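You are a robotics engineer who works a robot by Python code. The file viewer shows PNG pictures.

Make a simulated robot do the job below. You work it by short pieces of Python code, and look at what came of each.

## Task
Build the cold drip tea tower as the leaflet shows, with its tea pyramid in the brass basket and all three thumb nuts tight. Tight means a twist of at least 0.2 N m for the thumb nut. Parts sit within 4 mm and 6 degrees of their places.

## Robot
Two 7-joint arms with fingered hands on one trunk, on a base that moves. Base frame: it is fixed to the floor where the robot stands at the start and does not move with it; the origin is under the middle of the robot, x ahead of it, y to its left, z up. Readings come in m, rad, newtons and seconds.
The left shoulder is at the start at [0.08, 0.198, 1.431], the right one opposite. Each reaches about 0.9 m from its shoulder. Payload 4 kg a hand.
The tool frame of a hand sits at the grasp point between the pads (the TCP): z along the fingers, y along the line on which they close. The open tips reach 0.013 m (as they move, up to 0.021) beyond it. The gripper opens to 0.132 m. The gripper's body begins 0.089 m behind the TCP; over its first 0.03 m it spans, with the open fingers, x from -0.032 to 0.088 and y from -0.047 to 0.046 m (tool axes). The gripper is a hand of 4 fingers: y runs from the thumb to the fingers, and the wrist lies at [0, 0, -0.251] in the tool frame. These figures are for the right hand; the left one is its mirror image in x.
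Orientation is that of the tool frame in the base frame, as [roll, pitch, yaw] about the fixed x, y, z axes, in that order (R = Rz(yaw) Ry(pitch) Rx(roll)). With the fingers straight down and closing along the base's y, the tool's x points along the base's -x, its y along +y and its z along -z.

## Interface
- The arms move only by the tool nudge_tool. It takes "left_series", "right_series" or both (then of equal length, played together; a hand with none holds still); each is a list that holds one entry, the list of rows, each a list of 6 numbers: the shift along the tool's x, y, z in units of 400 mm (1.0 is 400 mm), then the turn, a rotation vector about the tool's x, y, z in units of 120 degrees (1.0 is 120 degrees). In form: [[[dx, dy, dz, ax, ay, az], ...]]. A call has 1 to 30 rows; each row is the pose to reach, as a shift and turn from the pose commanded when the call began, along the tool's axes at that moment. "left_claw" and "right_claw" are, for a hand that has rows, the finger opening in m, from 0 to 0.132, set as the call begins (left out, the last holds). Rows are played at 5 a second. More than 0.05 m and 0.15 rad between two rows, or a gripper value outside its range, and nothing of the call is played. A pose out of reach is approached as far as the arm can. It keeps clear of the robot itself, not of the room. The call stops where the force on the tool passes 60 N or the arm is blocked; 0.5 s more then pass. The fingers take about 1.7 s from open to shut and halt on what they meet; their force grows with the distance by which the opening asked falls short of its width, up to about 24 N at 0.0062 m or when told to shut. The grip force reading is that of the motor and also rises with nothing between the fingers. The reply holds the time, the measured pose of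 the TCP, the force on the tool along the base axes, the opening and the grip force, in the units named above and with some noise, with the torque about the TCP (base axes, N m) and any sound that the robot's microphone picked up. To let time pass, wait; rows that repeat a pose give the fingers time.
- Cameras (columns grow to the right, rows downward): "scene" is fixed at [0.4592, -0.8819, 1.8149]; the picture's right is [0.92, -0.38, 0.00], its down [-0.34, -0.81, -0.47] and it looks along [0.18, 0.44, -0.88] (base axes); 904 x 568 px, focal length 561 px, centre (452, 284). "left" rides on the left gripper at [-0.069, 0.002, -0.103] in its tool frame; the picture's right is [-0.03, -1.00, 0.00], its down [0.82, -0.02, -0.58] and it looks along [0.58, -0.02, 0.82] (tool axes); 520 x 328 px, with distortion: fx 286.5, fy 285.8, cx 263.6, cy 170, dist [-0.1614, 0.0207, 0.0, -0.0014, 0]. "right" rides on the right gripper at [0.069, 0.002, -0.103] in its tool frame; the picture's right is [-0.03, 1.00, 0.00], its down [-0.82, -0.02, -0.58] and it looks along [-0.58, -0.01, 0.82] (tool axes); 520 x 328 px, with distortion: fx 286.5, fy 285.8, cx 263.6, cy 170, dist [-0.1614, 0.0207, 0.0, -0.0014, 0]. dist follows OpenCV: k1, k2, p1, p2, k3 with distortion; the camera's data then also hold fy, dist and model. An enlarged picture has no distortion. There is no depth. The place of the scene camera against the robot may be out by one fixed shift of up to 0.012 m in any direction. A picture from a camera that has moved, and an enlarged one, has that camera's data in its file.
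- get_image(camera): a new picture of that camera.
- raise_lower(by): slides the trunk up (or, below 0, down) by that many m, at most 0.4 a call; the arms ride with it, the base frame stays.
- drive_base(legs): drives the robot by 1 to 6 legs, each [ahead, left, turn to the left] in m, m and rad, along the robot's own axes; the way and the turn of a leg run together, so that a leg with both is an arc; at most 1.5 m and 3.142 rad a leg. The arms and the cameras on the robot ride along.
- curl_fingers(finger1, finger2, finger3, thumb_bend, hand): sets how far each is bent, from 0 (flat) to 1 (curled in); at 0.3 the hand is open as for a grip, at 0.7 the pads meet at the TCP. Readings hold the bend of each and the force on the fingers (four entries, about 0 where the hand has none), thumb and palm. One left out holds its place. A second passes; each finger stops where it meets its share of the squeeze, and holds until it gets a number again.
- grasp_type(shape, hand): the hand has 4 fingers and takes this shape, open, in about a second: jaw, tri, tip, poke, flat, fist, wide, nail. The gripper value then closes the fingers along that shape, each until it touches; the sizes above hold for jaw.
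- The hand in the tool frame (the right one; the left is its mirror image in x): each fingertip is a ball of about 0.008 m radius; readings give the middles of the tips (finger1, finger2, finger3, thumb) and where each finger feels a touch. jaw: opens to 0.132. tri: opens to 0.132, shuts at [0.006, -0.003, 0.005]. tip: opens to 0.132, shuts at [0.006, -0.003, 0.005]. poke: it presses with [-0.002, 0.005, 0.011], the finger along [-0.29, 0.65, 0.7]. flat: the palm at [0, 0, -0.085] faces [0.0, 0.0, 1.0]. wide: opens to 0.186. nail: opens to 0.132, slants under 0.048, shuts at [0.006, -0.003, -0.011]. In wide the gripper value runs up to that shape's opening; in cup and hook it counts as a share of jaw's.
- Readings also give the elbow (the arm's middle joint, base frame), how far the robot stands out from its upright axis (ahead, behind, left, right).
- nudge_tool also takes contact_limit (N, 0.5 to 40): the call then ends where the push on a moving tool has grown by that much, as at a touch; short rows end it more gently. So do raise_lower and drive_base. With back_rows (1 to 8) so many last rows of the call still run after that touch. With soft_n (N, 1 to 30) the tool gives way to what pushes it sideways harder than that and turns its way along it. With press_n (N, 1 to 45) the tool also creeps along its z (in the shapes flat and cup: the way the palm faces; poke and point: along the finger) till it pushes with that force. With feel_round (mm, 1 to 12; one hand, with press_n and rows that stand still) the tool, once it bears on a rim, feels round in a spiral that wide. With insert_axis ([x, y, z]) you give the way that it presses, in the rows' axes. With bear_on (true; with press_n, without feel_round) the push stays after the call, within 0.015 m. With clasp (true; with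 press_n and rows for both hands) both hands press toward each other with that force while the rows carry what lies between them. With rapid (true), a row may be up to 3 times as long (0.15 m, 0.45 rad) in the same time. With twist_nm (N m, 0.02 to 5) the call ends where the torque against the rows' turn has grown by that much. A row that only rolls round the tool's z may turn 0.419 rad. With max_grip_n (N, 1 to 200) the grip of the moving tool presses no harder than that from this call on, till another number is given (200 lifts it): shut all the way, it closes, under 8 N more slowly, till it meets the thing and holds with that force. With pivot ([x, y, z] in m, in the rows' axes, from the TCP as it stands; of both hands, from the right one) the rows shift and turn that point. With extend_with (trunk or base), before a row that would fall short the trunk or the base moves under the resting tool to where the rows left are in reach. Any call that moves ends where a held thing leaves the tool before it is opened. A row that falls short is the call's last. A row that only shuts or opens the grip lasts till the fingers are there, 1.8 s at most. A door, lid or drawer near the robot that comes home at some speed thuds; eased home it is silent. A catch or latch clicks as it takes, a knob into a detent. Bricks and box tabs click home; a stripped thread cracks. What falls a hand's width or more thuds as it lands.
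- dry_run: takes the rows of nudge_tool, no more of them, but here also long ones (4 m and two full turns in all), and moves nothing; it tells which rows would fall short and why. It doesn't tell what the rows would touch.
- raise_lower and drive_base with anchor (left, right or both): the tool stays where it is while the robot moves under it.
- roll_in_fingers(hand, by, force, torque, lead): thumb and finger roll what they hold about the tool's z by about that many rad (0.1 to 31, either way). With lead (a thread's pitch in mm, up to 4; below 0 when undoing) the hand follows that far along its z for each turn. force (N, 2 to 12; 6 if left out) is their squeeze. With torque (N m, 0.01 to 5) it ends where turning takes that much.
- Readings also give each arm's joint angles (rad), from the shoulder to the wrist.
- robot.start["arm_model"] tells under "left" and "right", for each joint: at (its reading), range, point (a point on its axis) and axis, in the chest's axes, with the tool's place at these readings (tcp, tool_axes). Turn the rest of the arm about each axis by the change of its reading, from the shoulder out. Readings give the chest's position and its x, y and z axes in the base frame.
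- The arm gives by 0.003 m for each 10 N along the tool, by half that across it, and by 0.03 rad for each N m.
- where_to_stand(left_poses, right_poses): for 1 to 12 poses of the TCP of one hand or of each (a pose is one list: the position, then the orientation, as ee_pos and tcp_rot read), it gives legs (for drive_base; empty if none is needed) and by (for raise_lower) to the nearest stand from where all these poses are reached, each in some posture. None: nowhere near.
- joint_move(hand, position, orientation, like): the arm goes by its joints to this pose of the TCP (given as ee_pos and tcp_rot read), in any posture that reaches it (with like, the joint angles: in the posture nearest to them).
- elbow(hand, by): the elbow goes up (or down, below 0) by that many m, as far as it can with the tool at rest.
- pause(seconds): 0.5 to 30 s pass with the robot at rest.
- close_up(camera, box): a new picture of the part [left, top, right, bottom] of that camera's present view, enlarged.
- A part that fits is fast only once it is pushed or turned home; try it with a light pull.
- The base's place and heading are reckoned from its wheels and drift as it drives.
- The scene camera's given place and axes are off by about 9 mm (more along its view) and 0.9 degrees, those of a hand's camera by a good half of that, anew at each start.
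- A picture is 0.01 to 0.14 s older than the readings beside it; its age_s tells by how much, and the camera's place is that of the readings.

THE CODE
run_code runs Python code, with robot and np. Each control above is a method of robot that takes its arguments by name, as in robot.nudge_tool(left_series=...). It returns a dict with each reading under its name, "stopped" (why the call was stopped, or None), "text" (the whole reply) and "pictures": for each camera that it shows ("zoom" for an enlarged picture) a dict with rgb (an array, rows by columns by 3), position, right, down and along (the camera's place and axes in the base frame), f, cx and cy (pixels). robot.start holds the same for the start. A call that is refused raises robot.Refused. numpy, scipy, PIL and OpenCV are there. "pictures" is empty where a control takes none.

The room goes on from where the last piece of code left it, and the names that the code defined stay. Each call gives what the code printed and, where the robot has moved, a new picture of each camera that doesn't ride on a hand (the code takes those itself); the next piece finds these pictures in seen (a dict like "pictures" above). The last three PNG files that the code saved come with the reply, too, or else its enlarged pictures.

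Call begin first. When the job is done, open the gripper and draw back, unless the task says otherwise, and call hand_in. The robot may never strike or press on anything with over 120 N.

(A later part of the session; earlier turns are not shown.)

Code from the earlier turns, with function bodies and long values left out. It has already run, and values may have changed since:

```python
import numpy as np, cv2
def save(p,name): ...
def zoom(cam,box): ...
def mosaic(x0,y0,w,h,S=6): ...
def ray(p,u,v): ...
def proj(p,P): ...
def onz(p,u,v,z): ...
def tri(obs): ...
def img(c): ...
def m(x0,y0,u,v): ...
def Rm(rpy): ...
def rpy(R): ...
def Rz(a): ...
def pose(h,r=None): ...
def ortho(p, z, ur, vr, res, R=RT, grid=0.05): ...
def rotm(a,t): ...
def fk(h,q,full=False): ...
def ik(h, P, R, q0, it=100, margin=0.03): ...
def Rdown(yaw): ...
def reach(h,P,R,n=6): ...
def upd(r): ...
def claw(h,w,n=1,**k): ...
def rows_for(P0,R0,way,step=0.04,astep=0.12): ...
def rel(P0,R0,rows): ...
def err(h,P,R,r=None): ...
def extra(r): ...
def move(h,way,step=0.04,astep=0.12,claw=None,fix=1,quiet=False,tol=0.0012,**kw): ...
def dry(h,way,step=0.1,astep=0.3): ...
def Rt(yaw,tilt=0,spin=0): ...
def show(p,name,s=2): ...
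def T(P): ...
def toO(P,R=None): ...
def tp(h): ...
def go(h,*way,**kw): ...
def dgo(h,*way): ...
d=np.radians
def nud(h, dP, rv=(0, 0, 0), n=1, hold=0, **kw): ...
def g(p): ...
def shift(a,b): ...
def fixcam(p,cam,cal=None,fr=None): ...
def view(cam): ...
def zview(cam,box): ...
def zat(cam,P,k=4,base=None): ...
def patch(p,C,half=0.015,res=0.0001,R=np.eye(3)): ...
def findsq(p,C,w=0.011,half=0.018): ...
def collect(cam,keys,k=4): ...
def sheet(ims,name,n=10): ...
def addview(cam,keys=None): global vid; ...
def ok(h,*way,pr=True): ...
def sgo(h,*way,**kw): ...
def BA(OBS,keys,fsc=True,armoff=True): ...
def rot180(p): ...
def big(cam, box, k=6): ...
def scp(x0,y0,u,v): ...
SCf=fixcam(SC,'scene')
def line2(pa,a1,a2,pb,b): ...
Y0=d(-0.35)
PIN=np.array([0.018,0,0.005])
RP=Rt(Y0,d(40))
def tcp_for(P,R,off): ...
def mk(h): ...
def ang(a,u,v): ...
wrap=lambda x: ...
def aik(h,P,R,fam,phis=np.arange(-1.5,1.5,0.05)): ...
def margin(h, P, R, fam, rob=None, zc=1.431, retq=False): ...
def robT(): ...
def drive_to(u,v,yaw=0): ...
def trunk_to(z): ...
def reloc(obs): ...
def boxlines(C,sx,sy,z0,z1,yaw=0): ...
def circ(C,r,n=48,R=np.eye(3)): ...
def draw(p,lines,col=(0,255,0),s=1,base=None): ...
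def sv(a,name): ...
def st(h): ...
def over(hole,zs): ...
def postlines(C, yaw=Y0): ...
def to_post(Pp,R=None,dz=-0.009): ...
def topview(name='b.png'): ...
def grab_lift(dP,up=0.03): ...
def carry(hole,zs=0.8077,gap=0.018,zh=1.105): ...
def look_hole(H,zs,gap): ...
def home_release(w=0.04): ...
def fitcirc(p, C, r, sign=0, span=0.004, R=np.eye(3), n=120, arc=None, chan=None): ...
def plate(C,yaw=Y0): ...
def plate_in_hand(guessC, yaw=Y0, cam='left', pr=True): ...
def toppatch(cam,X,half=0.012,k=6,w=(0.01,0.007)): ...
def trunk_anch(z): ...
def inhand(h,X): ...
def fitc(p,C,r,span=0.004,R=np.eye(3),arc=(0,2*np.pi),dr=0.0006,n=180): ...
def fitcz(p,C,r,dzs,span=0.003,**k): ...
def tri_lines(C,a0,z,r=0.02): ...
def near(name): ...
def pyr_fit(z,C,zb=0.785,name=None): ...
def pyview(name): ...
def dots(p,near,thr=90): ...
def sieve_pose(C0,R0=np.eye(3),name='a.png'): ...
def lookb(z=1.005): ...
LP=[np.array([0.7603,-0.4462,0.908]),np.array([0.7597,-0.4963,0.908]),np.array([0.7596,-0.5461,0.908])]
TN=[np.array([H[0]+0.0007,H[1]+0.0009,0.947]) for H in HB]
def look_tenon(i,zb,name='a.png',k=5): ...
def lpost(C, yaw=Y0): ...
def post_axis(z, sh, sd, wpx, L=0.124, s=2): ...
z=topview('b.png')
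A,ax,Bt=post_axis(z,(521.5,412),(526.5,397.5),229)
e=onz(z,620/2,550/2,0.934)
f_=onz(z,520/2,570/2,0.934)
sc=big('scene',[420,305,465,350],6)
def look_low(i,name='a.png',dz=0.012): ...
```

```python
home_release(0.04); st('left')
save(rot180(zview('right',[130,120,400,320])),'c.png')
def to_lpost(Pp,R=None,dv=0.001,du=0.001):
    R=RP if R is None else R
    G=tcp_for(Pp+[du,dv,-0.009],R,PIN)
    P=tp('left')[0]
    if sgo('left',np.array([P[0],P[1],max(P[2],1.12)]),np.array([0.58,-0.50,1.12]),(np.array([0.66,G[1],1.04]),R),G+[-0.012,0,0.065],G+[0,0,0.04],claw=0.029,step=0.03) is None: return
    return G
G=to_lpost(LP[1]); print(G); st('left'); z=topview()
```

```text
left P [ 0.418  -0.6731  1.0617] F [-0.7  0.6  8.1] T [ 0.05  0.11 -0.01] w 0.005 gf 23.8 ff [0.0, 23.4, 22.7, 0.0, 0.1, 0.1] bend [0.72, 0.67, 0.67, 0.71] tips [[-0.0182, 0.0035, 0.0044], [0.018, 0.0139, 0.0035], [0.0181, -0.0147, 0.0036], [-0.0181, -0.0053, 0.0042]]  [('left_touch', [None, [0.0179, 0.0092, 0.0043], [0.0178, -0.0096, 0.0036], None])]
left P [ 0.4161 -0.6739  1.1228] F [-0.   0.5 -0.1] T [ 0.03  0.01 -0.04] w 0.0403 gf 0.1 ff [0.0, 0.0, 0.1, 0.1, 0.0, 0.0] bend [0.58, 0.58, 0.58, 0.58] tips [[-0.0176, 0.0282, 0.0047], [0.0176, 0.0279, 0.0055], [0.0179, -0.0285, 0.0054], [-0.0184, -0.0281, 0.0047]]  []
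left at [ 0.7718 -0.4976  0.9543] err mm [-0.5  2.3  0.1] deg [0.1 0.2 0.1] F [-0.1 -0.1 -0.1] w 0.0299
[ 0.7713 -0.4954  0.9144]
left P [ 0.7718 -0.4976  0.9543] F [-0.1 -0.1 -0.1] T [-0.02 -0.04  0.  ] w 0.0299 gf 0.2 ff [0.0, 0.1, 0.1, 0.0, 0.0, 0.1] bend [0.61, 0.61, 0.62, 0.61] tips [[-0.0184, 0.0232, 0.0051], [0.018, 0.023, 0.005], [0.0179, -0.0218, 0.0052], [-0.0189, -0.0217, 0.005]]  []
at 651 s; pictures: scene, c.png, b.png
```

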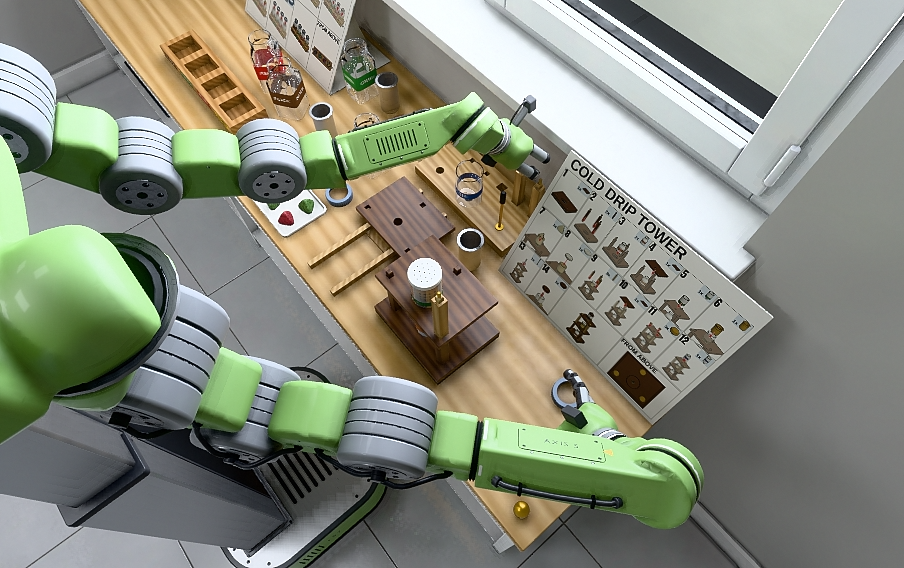

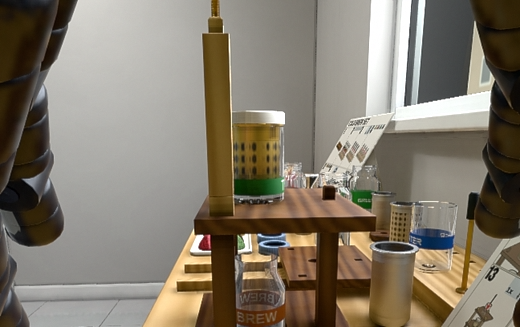

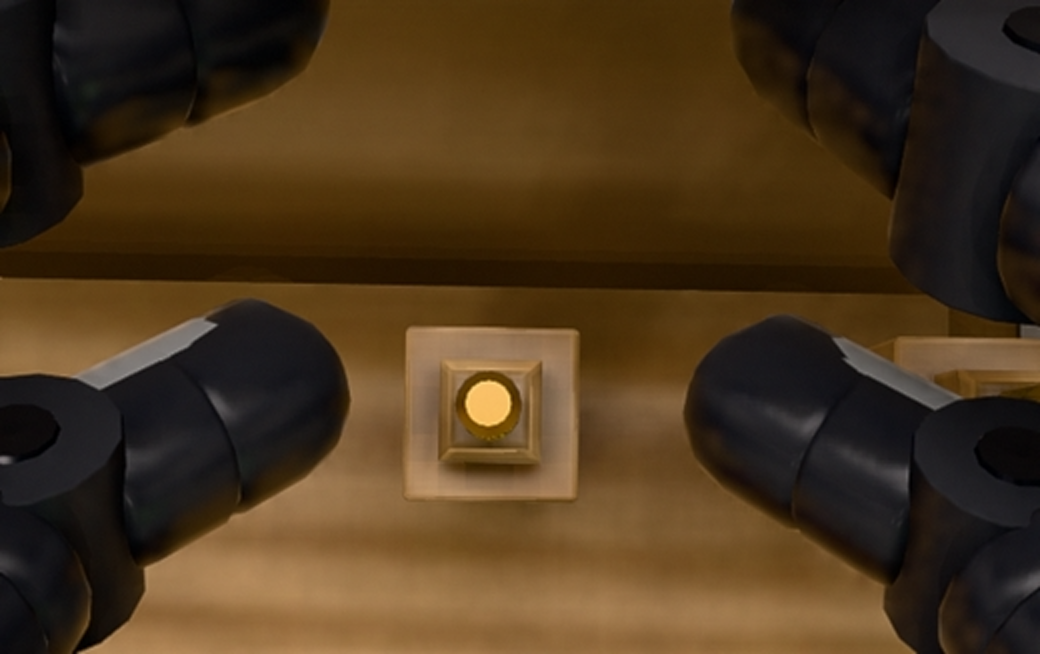

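```python
nud('left',[0,0.0036,-0.012],n=3,hold=1,contact_limit=3)
dz=0.9132-tp('left')[0][2]
r=nud('left',[0,0,dz],n=10,hold=1,contact_limit=3); st('left'); z=topview()
```

```text
left P [ 0.7733 -0.4948  0.9136] F [-0.3 -0.7 -0.4] T [-0.    0.03 -0.02] w 0.0299 gf 0.0 ff [0.0, 0.0, 0.1, 0.0, 0.1, 0.1] bend [0.61, 0.61, 0.62, 0.61] tips [[-0.0184, 0.0232, 0.0051], [0.018, 0.023, 0.005], [0.0179, -0.0218, 0.0052], [-0.0189, -0.0217, 0.005]]  []
at 654 s; pictures: scene, b.png
```

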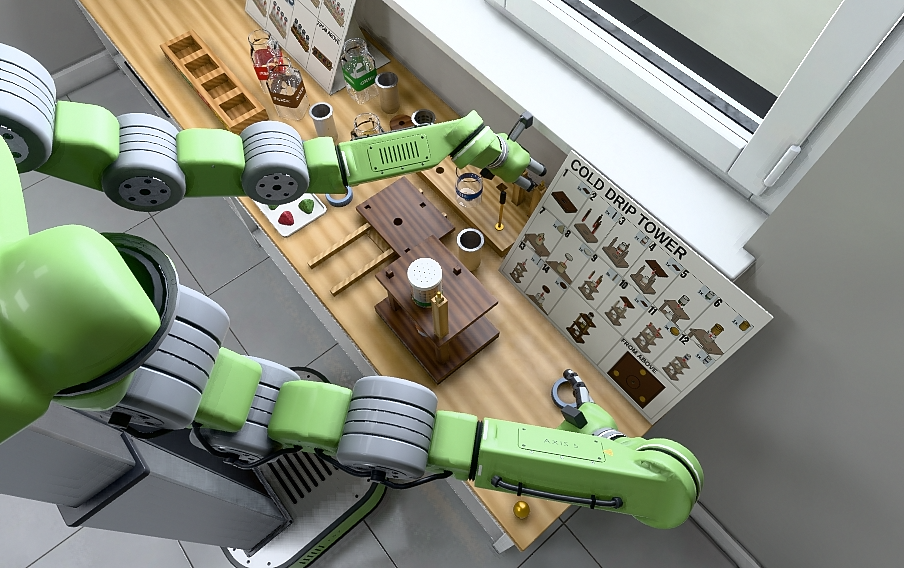

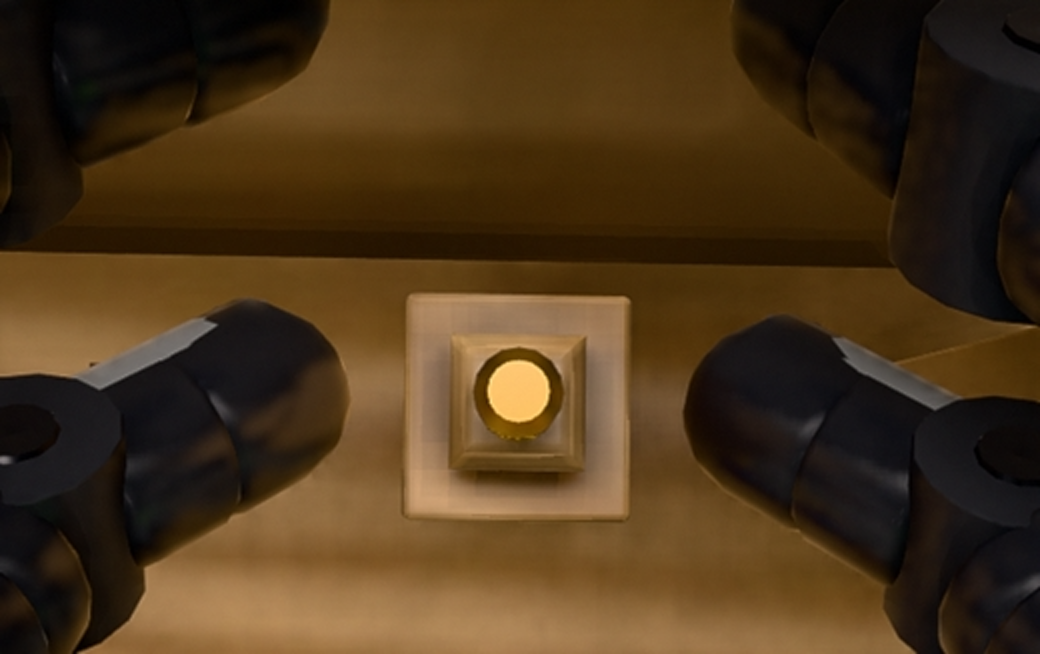

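```python
claw('left',0.0,n=3); st('left'); Pg=tp('left')[0]
r=nud('left',[0,0,0.036],n=9,contact_limit=8); st('left'); topview('c.png')
P=tp('left')[0]
assert r['stopped'] is None and P[2]>0.945
r=sgo('left',(P+[-0.022,0,0.005],RP),[P[0]-0.024,P[1],1.10],[0.63,-0.50,1.10],[0.56,-0.5995,1.10],[TN[2][0]+0.0112,TN[2][1],1.098],[TN[2][0]+0.0112,TN[2][1],1.085],step=0.025); st('left')
z=look_tenon(2,tp('left')[0][2]-0.1285); topview('b.png')
```

```text
left P [ 0.773  -0.4947  0.9134] F [ 0.1 -0.4 -0.5] T [ 0.01 -0.    0.  ] w 0.0049 gf 23.7 ff [0.0, 20.5, 20.6, 0.1, 0.1, 0.0] bend [0.72, 0.68, 0.66, 0.72] tips [[-0.0177, 0.0052, 0.0046], [0.0184, 0.012, 0.0043], [0.0179, -0.0148, 0.0041], [-0.019, -0.0052, 0.0045]]  [('left_touch', [None, [0.018, 0.0073, 0.0044], [0.017, -0.0106, 0.004], None])]
left P [ 0.7729 -0.4943  0.9499] F [ 0.8  0.8 -0.4] T [-0.02 -0.02  0.02] w 0.0049 gf 23.6 ff [0.0, 20.6, 20.7, 0.1, 0.0, 0.1] bend [0.72, 0.68, 0.66, 0.72] tips [[-0.0172, 0.0037, 0.004], [0.0184, 0.012, 0.0043], [0.0179, -0.0148, 0.0041], [-0.019, -0.0052, 0.0045]]  [('left_touch', [None, [0.0183, 0.0075, 0.0047], [0.0185, -0.011, 0.0047], None])]
left at [ 0.5131 -0.5981  1.0852] err mm [-0.2 -1.3 -0.2] deg [0.1 0.1 0. ] F [-0.5  0.1 -0.1] w 0.0049
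left P [ 0.5131 -0.5981  1.0852] F [-0.5  0.1 -0.1] T [-0.02  0.01 -0.04] w 0.0049 gf 24.2 ff [0.0, 20.5, 20.6, 0.0, 0.0, 0.0] bend [0.72, 0.68, 0.66, 0.72] tips [[-0.0172, 0.0037, 0.004], [0.0184, 0.012, 0.0043], [0.0179, -0.0148, 0.0041], [-0.019, -0.0052, 0.0045]]  [('left_touch', [None, [0.0183, 0.0079, 0.004], [0.0181, -0.0118, 0.0037], None])]
at 664 s; pictures: scene, c.png, a.png, b.png
```

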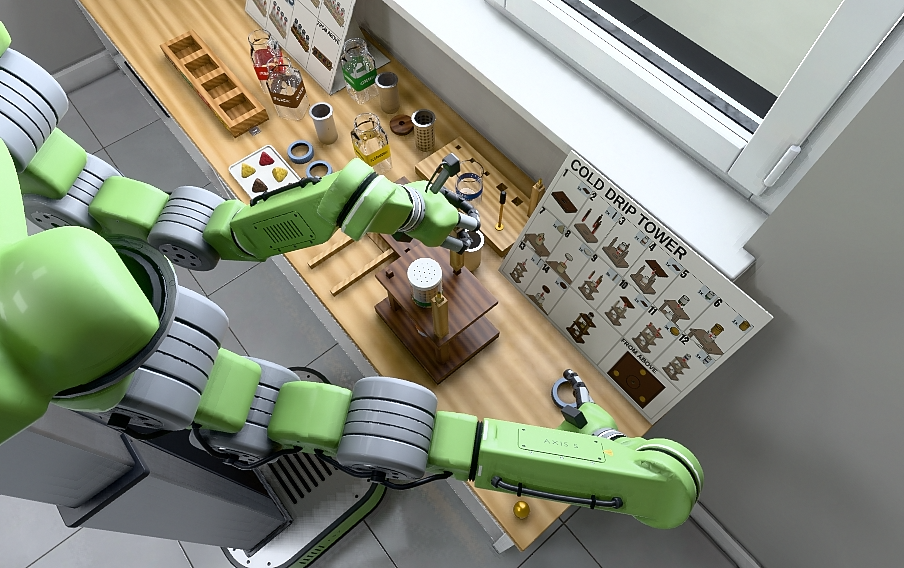

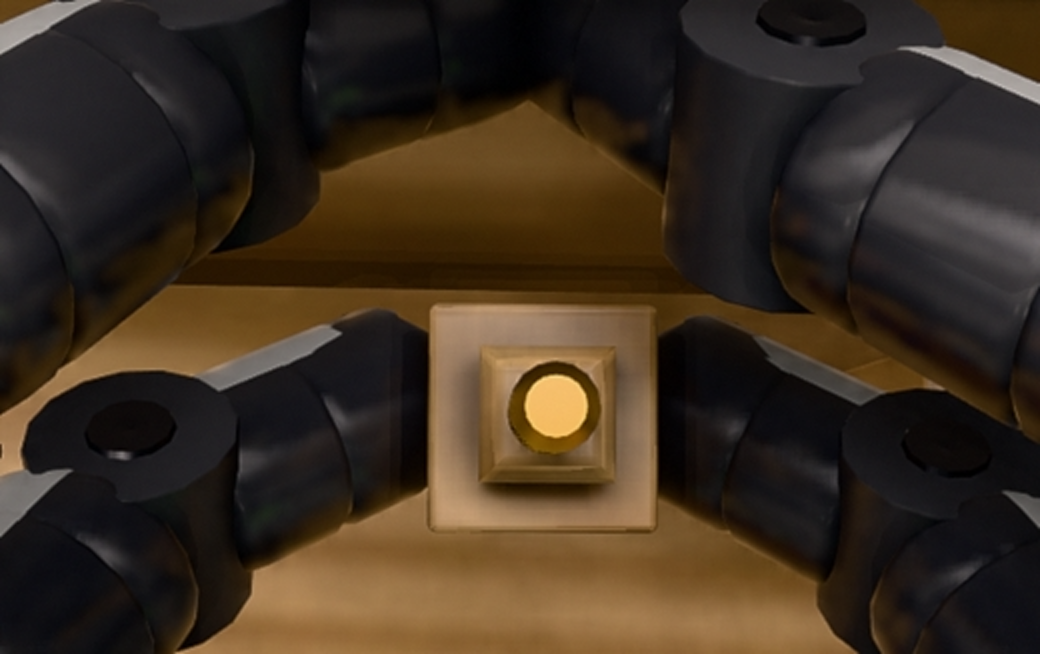

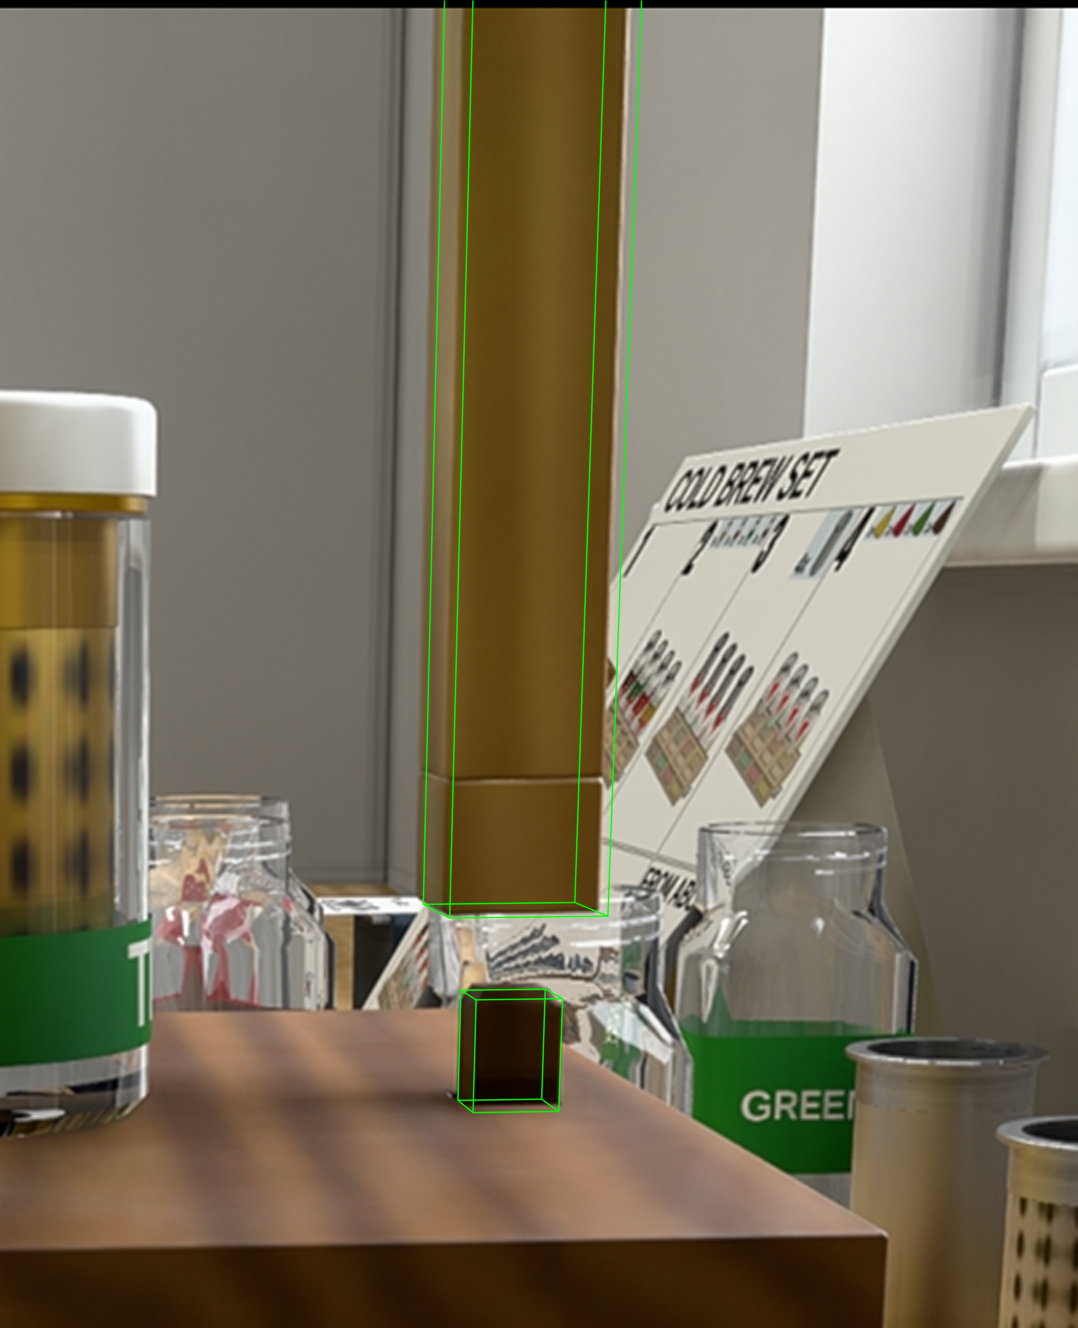

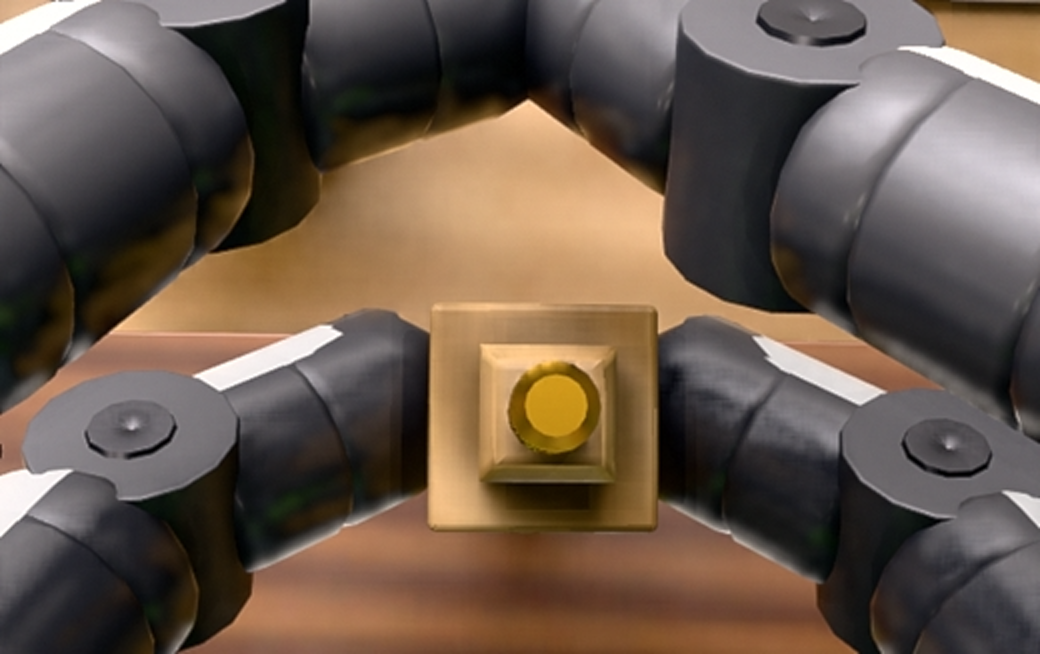

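```python
z=topview('b.png')
A,ax,Bt=post_axis(z,(543.5,417.5),(555.5,405.5),229); print(A,np.degrees(ax[:2]),Bt,TN[2])
p=view('left'); 
u,v=proj(SCf,TN[2]) if False else proj(view('scene'),TN[2]+[0,0,0.005])
sc=big('scene',[u-22,v-22,u+22,v+22],6); sv(draw(sc,boxlines(TN[2],0.011,0.011,0.934,0.934,Y0)+boxlines(TN[2],0.018,0.018,0.9567,0.9567,Y0),s=3),'c.png')
```

```text
[ 0.5014 -0.6001  1.0814] [-0.3716 -0.7312] [ 0.5022 -0.5985  0.9574] [ 0.5017 -0.5995  0.947 ]
at 664 s; pictures: b.png, c.png
```

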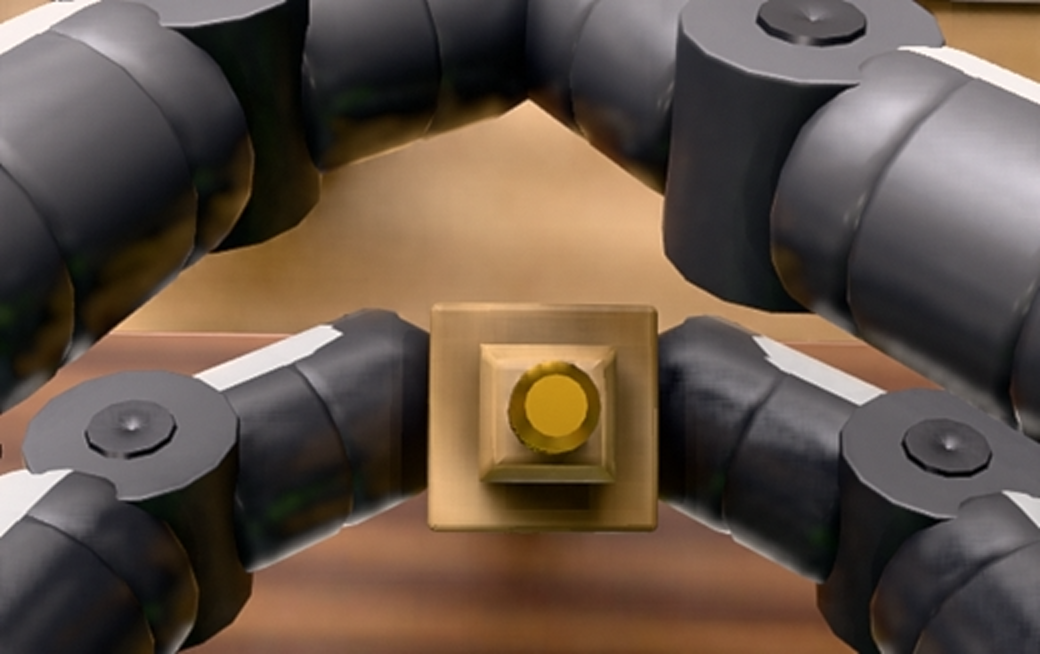

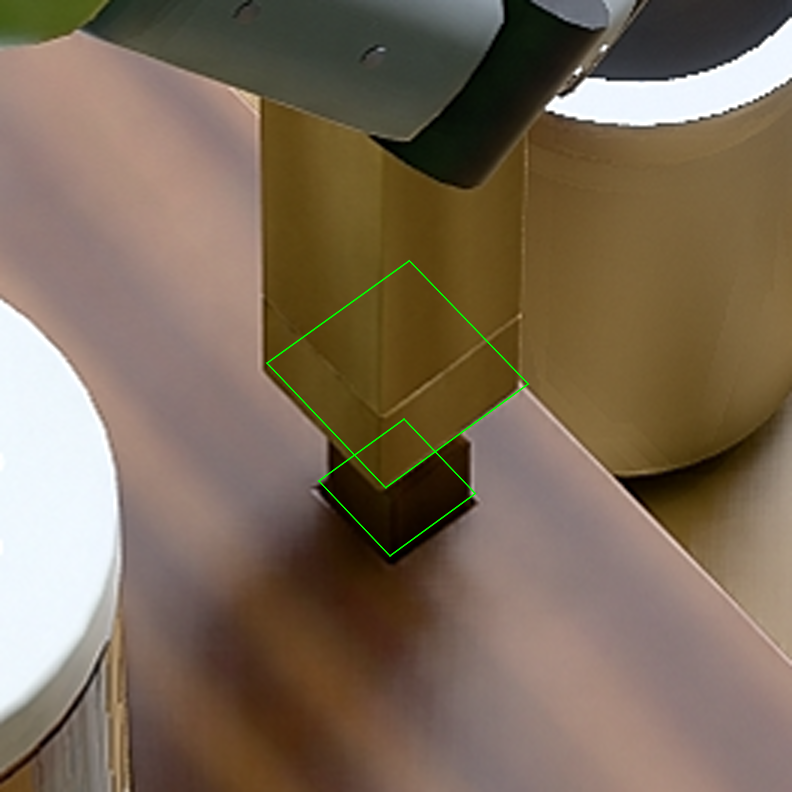

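```python
nud('left',[0.0006,-0.0008,-0.005],n=2,hold=1,contact_limit=4)
r=nud('left',[0,0,-0.022],n=20,hold=1,contact_limit=4); st('left')
look_low(2); topview('b.png')
```

```text
! stopped in row 20 (left hand): the force on the tool changed by as much as was asked; the commanded pose now lies on the row's line, as far along as the tool got stopped in row 20 (left hand): the force on the tool changed by as much as was asked; the commanded pose now lies on the row's line, as far along as the tool got
left P [ 0.5135 -0.5986  1.0643] F [1.3 0.3 0.9] T [-0.02  0.02 -0.02] w 0.0048 gf 24.0 ff [0.1, 21.7, 21.6, 0.1, 0.1, 0.1] bend [0.72, 0.68, 0.66, 0.72] tips [[-0.0172, 0.0037, 0.004], [0.0184, 0.012, 0.0043], [0.0179, -0.0148, 0.0041], [-0.019, -0.0052, 0.0045]] stopped in row 20 (left hand): the force on the tool changed by as much as was asked; the commanded pose now lies on the row's line, as far along as the tool got [('left_touch', [None, [0.018, 0.0074, 0.0039], [0.0181, -0.0113, 0.0045], None])]
at 669 s; pictures: scene, a.png, b.png
```

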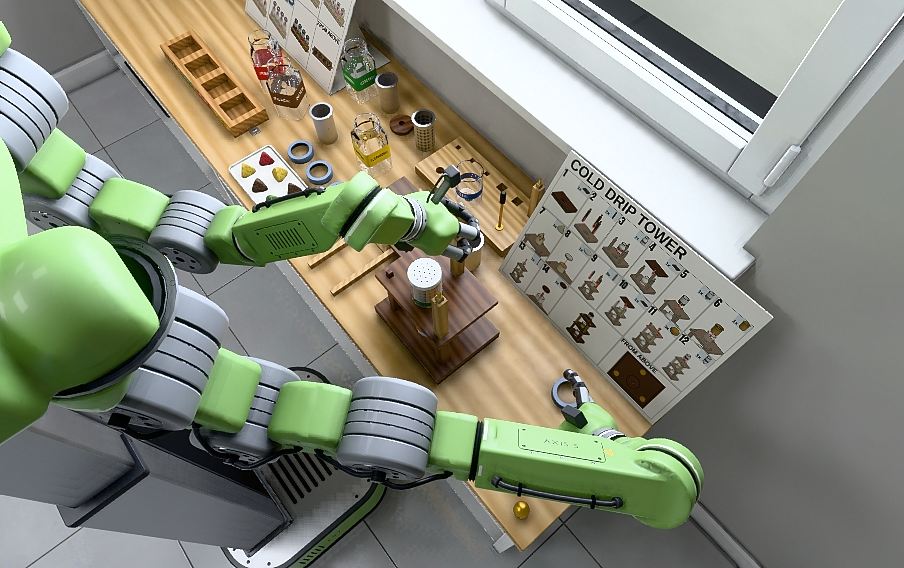

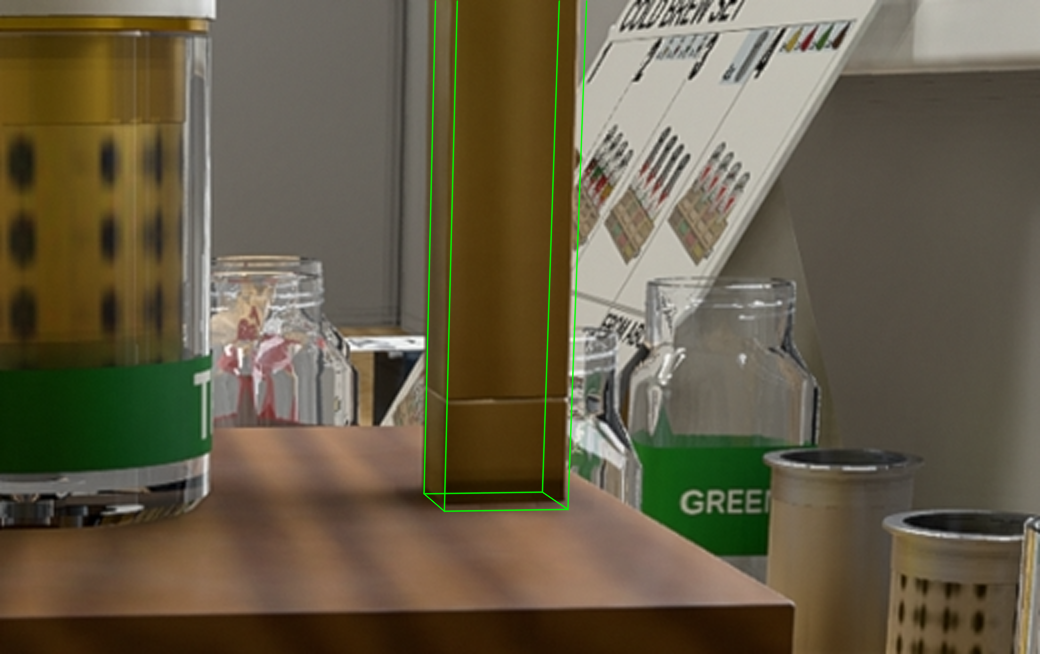

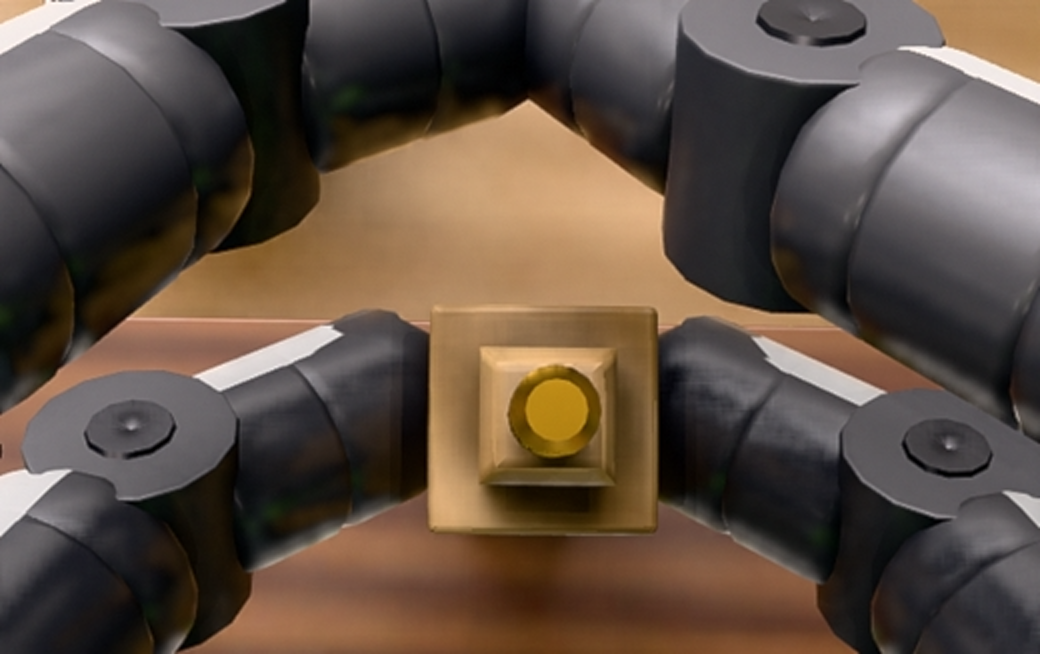

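```python
home_release(0.04); st('left')
R2=rotm([1,0,0],d(-6))@Rt(d(-8),d(40))
r=sgo('left',np.array([0.56,-0.55,1.125]),np.array([0.64,-0.50,1.09]),np.array([0.72,-0.50,1.0]),claw=0.030,step=0.03)
pL=view('left'); show(pL,'l.png',2)
save(big('scene',[490,110,590,230],6),'a.png')
```

```text
left P [ 0.5125 -0.5987  1.0625] F [-0.5  0.4  7.9] T [-0.02  0.09  0.  ] w 0.0049 gf 23.7 ff [0.0, 23.1, 22.5, 0.0, 0.0, 0.0] bend [0.72, 0.68, 0.66, 0.72] tips [[-0.0172, 0.0037, 0.004], [0.0184, 0.012, 0.0043], [0.0179, -0.0148, 0.0041], [-0.019, -0.0052, 0.0045]]  [('left_touch', [None, [0.0189, 0.0073, 0.0039], [0.0179, -0.0106, 0.0043], None])]
left P [ 0.5131 -0.5996  1.1233] F [ 0.1 -0.3 -0.8] T [ 0.01  0.01 -0.02] w 0.0407 gf 0.0 ff [0.0, 0.0, 0.0, 0.1, 0.1, 0.0] bend [0.58, 0.58, 0.58, 0.58] tips [[-0.0189, 0.0267, 0.0051], [0.0178, 0.0282, 0.0047], [0.0181, -0.0279, 0.0053], [-0.0193, -0.0274, 0.0051]]  []
left at [ 0.72   -0.4986  0.9993] err mm [-0.  -1.4  0.7] deg [-0.1 -0.3  0. ] F [-1.1  0.2  1. ] w 0.0305
at 679 s; pictures: scene, l.png, a.png
```

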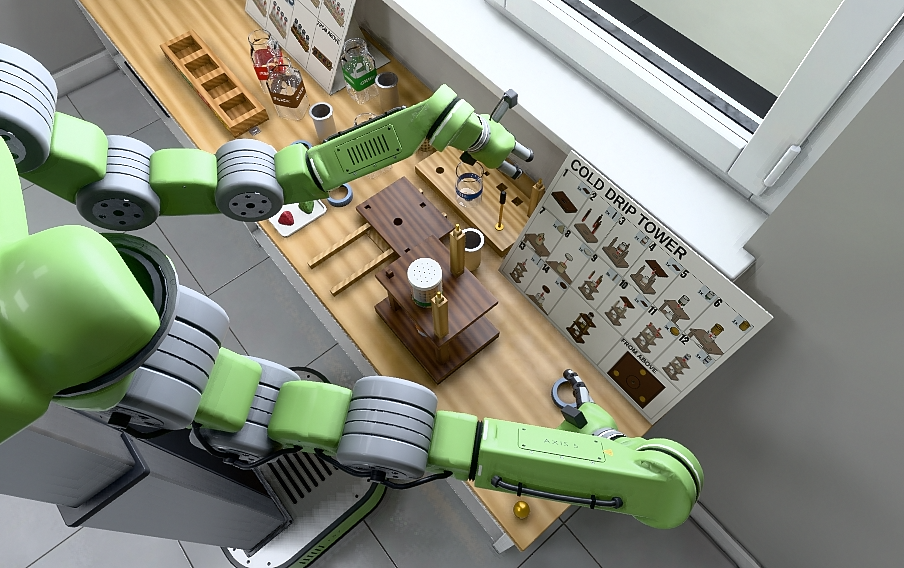

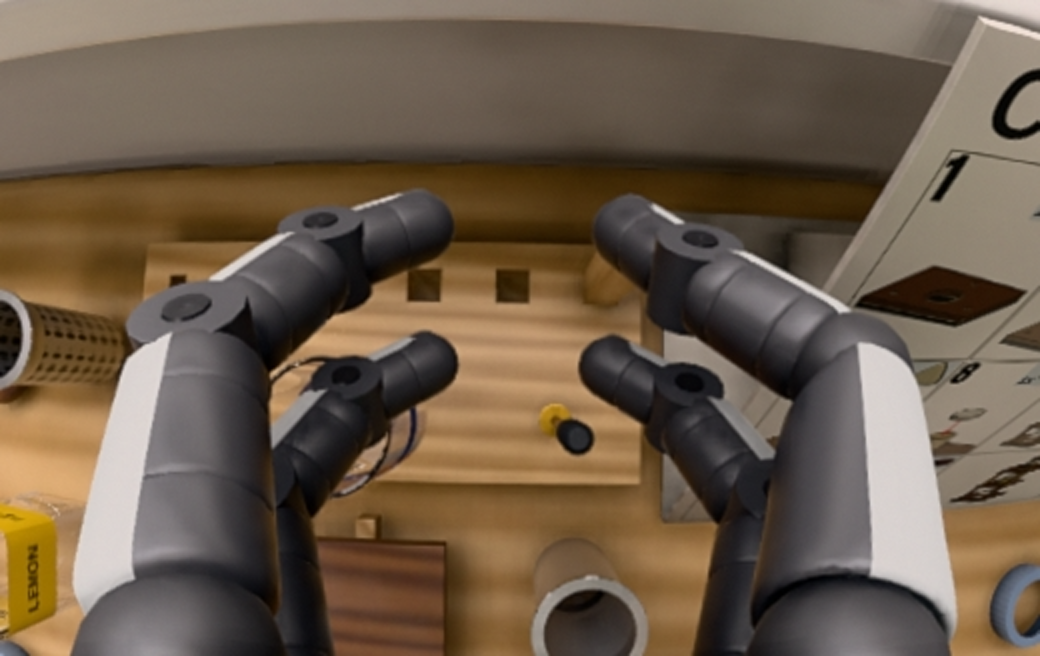

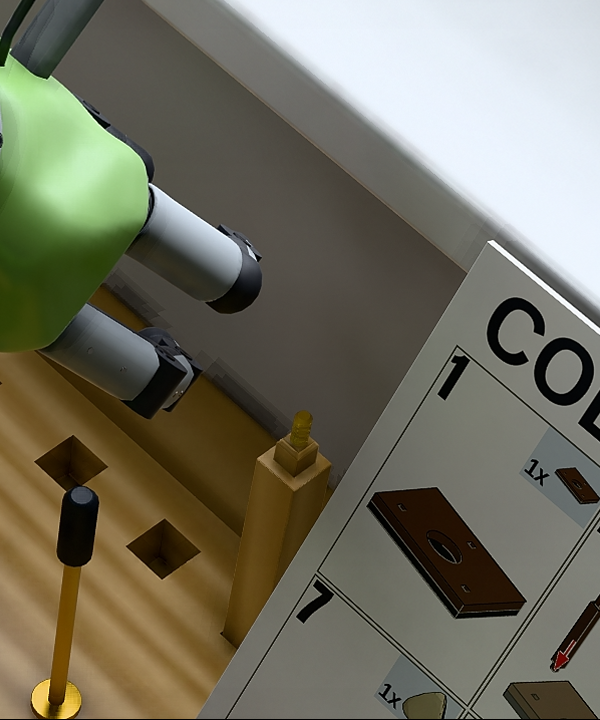

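```python
P,R=tp('left')
def on_x(p,u,v,x):
    o=R.T@(p['position']-P); dd=R.T@ray(p,u,v); return o+dd*(x-o[0])/dd[0]
for x in (-0.022,):
    for uv in [(745,248),(850,312),(905,350),(925,450),(955,610),(125,325),(75,590)]:
        print(uv,(on_x(pL,uv[0]/2,uv[1]/2,x)*1000).round(1))
for uv in [(702,240),(318,219),(180,308)]: print('disc',uv,(on_x(pL,uv[0]/2,uv[1]/2,-0.028)*1000).round(1))
for uv in [(688,383),(346,375)]: print('disc',uv,(on_x(pL,uv[0]/2,uv[1]/2,0.008)*1000).round(1))
E0,E1=np.array([0.626,-0.588,0.78]),np.array([0.7725,-0.588,1.044])
sv(draw(pL,[(E0+(E1-E0)*t,E0+(E1-E0)*(t+0.1)) for t in np.arange(0,1,0.1)]+boxlines(LP[2],0.018,0.018,0.808,0.908),s=2),'l.png')
```

```text
(745, 248) [-22.  -43.2  -9. ]
(850, 312) [-22.  -54.6 -31.9]
(905, 350) [-22.  -59.1 -42.7]
(925, 450) [-22.  -49.7 -64.2]
(955, 610) [-22.  -41.3 -85.8]
(125, 325) [-22.   62.  -41.1]
(75, 590) [-22.   41.9 -85.2]
disc (702, 240) [-28.  -30.4 -19.5]
disc (318, 219) [-28.   37.4 -14.7]
disc (180, 308) [-28.   48.  -45.3]
disc (688, 383) [  8.  -36.  -14.3]
disc (346, 375) [  8.   37.6 -14.3]
at 679 s; pictures: l.png
```

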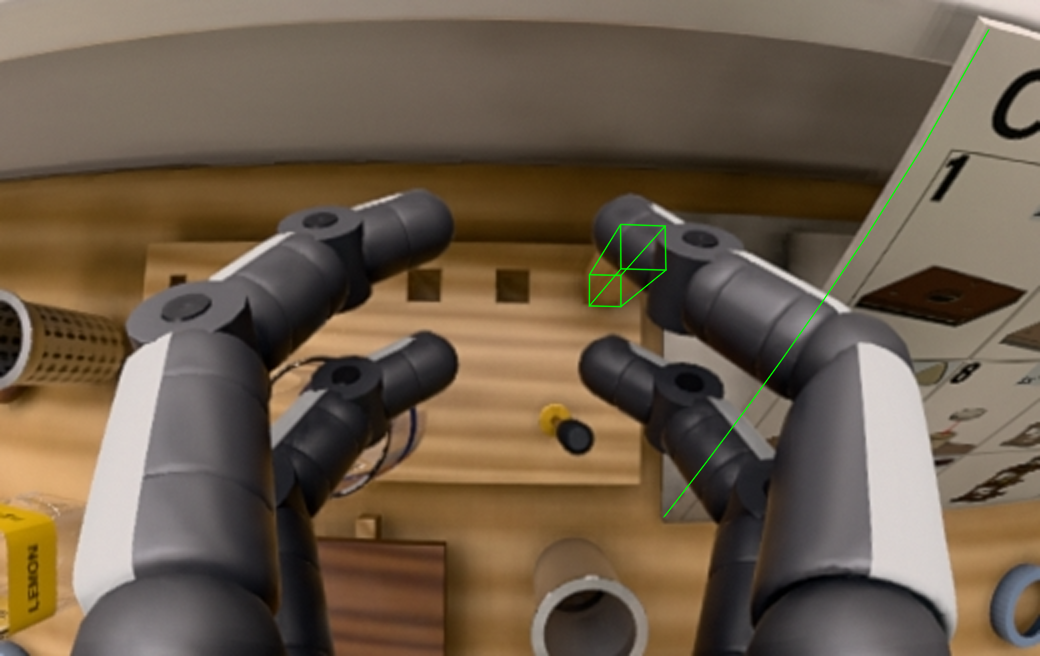

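```python
ims=[]
for b in [(0.5,0.72,0.5,0.72),(0.45,0.8,0.45,0.8),(0.4,0.88,0.4,0.88)]:
    r=upd(robot.curl_fingers(finger1=b[0],finger2=b[1],finger3=b[2],thumb_bend=b[3],hand='left')); print(b,r['left_bend'],np.round(np.array(r['left_fingertips'])*1000,1).tolist(),r['left_finger forces'],extra(r))
    ims.append(view('left'))
sv(np.concatenate([p['rgb'] for p in ims],1),'a.png'); show(ims[1],'l.png',2)
```

```text
(0.5, 0.72, 0.5, 0.72) [0.5, 0.72, 0.5, 0.72] [[-18.4, 40.5, 5.0], [17.6, 4.4, 3.0], [18.0, -40.3, 4.5], [-19.5, -3.7, 2.9]] [0.0, 0.0, 0.1, 0.1, 0.1, 0.0] 
(0.45, 0.8, 0.45, 0.8) [0.45, 0.8, 0.45, 0.8] [[-18.3, 49.0, 4.2], [17.6, -7.8, -8.0], [18.5, -49.3, 4.7], [-18.8, 8.9, -4.8]] [0.1, 0.1, 0.0, 0.0, 0.0, 0.0] 
(0.4, 0.88, 0.4, 0.88) [0.4, 0.88, 0.4, 0.92] [[-18.4, 56.7, 6.5], [18.6, -16.6, -21.2], [17.3, -56.6, 4.7], [-19.1, 18.4, -18.4]] [0.0, 0.0, 0.0, 0.0, 0.0, 0.0]
at 682 s; pictures: scene, a.png, l.png
```

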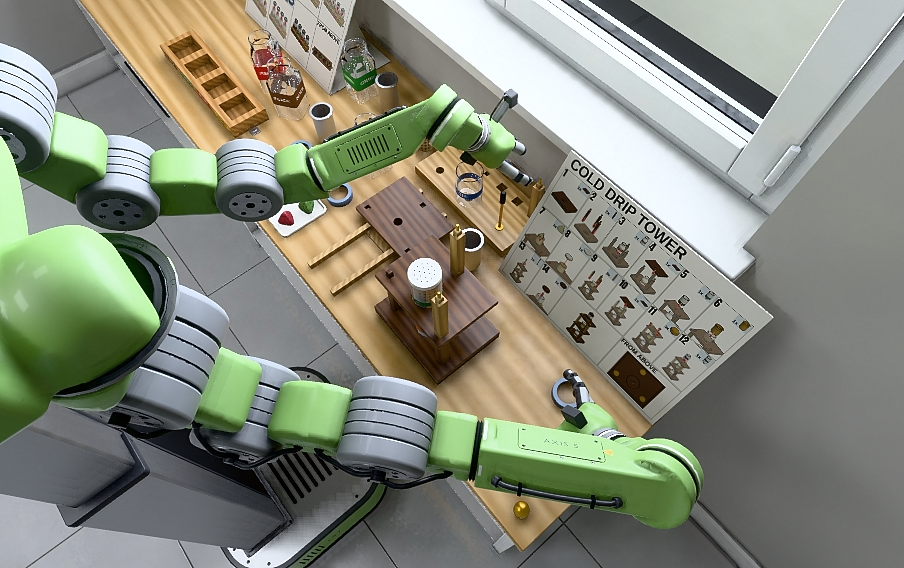

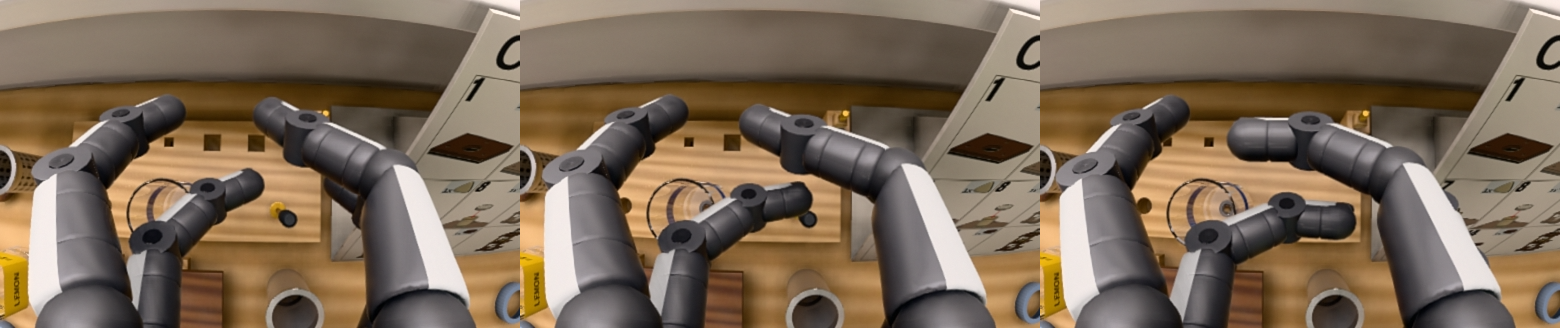

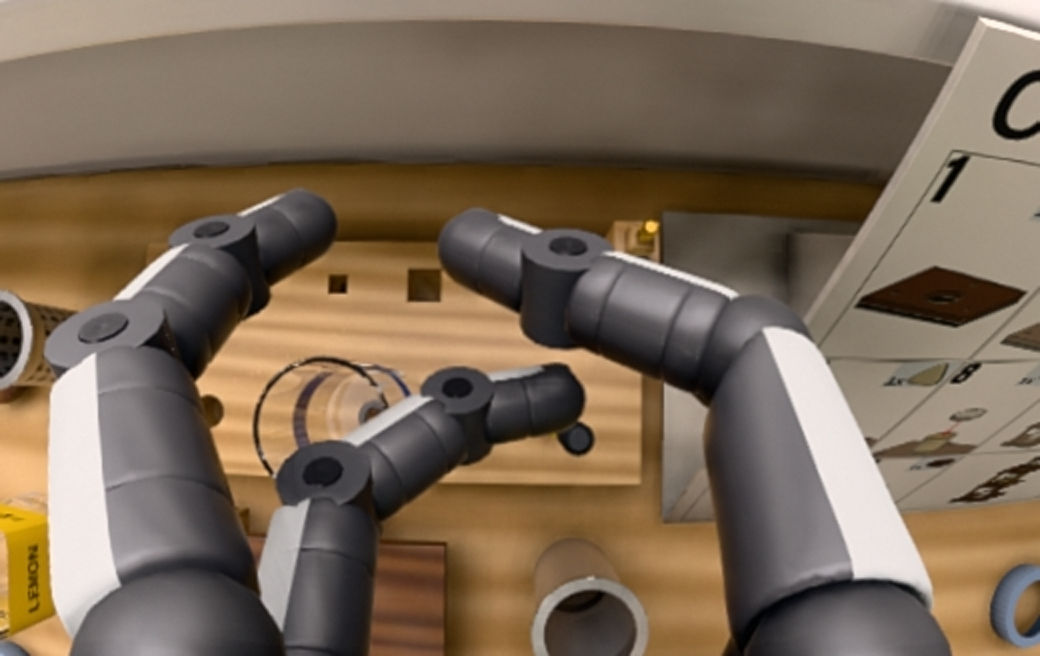

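```python
r=upd(robot.curl_fingers(finger1=0.58,finger2=0.74,finger3=0.52,thumb_bend=0.58,hand='left')); print(np.round(np.array(r['left_fingertips'])*1000,1).tolist())
al=d(14)
for tilt in (40,34,46):
  R3=Rt(Y0,d(tilt))@rotm([1,0,0],al)
  G3=tcp_for(LP[2]+[0.001,0.001+0.018,-0.009],R3,np.array([0.018,0.001,0.0005]))
  print(tilt,G3)
  for rob in [robT(),(0.012,-0.40,0),(0.012,-0.35,0)]:
    for zc in [1.20,1.25,1.29,1.33]:
        print(np.round(rob[:2],2),zc,np.round([margin('left',P,R3,1,rob,zc) for P in (G3,G3+[0,0,0.05],G3+[-0.025,0.02,0.1],np.array([0.62,-0.45,1.10]),np.array([0.417,-0.51,1.10]),np.array([0.417,-0.51,1.06]))],2))
```

```text
[[-17.9, 28.8, 5.2], [17.8, -1.1, -0.7], [17.8, -38.1, 4.7], [-18.9, -29.6, 5.0]]
40 [ 0.7739 -0.528   0.9111]
[ 0.01 -0.46] 1.2 [0.15 0.2  0.31 0.44 0.03 0.2 ]
[ 0.01 -0.46] 1.25 [0.08 0.15 0.24 0.53 0.26 0.39]
[ 0.01 -0.46] 1.29 [0.04 0.1  0.19 0.53 0.39 0.54]
[ 0.01 -0.46] 1.33 [-0.02  0.06  0.14  0.5   0.54  0.62]
[ 0.01 -0.4 ] 1.2 [0.19 0.24 0.34 0.52 0.09 0.24]
[ 0.01 -0.4 ] 1.25 [0.13 0.19 0.28 0.59 0.31 0.4 ]
[ 0.01 -0.4 ] 1.29 [0.1  0.15 0.23 0.59 0.4  0.57]
[ 0.01 -0.4 ] 1.33 [0.05 0.1  0.18 0.54 0.57 0.72]
[ 0.01 -0.35] 1.2 [0.19 0.25 0.34 0.6  0.19 0.31]
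[ 0.01 -0.35] 1.25 [0.16 0.19 0.28 0.62 0.37 0.45]
[ 0.01 -0.35] 1.29 [0.11 0.16 0.26 0.62 0.45 0.61]
[ 0.01 -0.35] 1.33 [-9.    0.12  0.22  0.57  0.61  0.69]
34 [ 0.7751 -0.528   0.9097]
[ 0.01 -0.46] 1.2 [ 0.13  0.19  0.3   0.37 -9.    0.04]
[ 0.01 -0.46] 1.25 [0.06 0.13 0.24 0.49 0.11 0.29]
[ 0.01 -0.46] 1.29 [0.02 0.08 0.21 0.52 0.29 0.4 ]
[ 0.01 -0.46] 1.33 [-0.05  0.04  0.15  0.52  0.4   0.58]
[ 0.01 -0.4 ] 1.2 [ 0.16  0.21  0.32  0.44 -0.08  0.11]
[ 0.01 -0.4 ] 1.25 [0.1  0.16 0.26 0.53 0.14 0.3 ]
[ 0.01 -0.4 ] 1.29 [0.04 0.12 0.23 0.54 0.3  0.45]
[ 0.01 -0.4 ] 1.33 [-0.03  0.06  0.18  0.54  0.45  0.6 ]
[ 0.01 -0.35] 1.2 [0.15 0.19 0.31 0.53 0.07 0.21]
[ 0.01 -0.35] 1.25 [0.06 0.15 0.25 0.6  0.21 0.35]
[ 0.01 -0.35] 1.29 [-9.    0.09  0.23  0.6   0.35  0.5 ]
[ 0.01 -0.35] 1.33 [-9.   -9.    0.18  0.6   0.5   0.59]
46 [ 0.7726 -0.528   0.9125]
[ 0.01 -0.46] 1.2 [0.14 0.21 0.28 0.54 0.2  0.34]
[ 0.01 -0.46] 1.25 [0.1  0.14 0.22 0.54 0.38 0.51]
[ 0.01 -0.46] 1.29 [0.05 0.1  0.17 0.52 0.51 0.58]
[ 0.01 -0.46] 1.33 [0.02 0.07 0.13 0.4  0.58 0.56]
[ 0.01 -0.4 ] 1.2 [0.2  0.24 0.33 0.6  0.27 0.37]
[ 0.01 -0.4 ] 1.25 [0.17 0.2  0.28 0.6  0.4  0.54]
[ 0.01 -0.4 ] 1.29 [0.13 0.17 0.25 0.6  0.54 0.68]
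[ 0.01 -0.4 ] 1.33 [0.1  0.14 0.21 0.51 0.68 0.72]
[ 0.01 -0.35] 1.2 [0.24 0.29 0.37 0.67 0.33 0.42]
[ 0.01 -0.35] 1.25 [0.2  0.24 0.32 0.67 0.47 0.57]
[ 0.01 -0.35] 1.29 [0.19 0.21 0.28 0.63 0.57 0.71]
[ 0.01 -0.35] 1.33 [0.2  0.19 0.25 0.55 0.71 0.76]
at 683 s; pictures: scene
```

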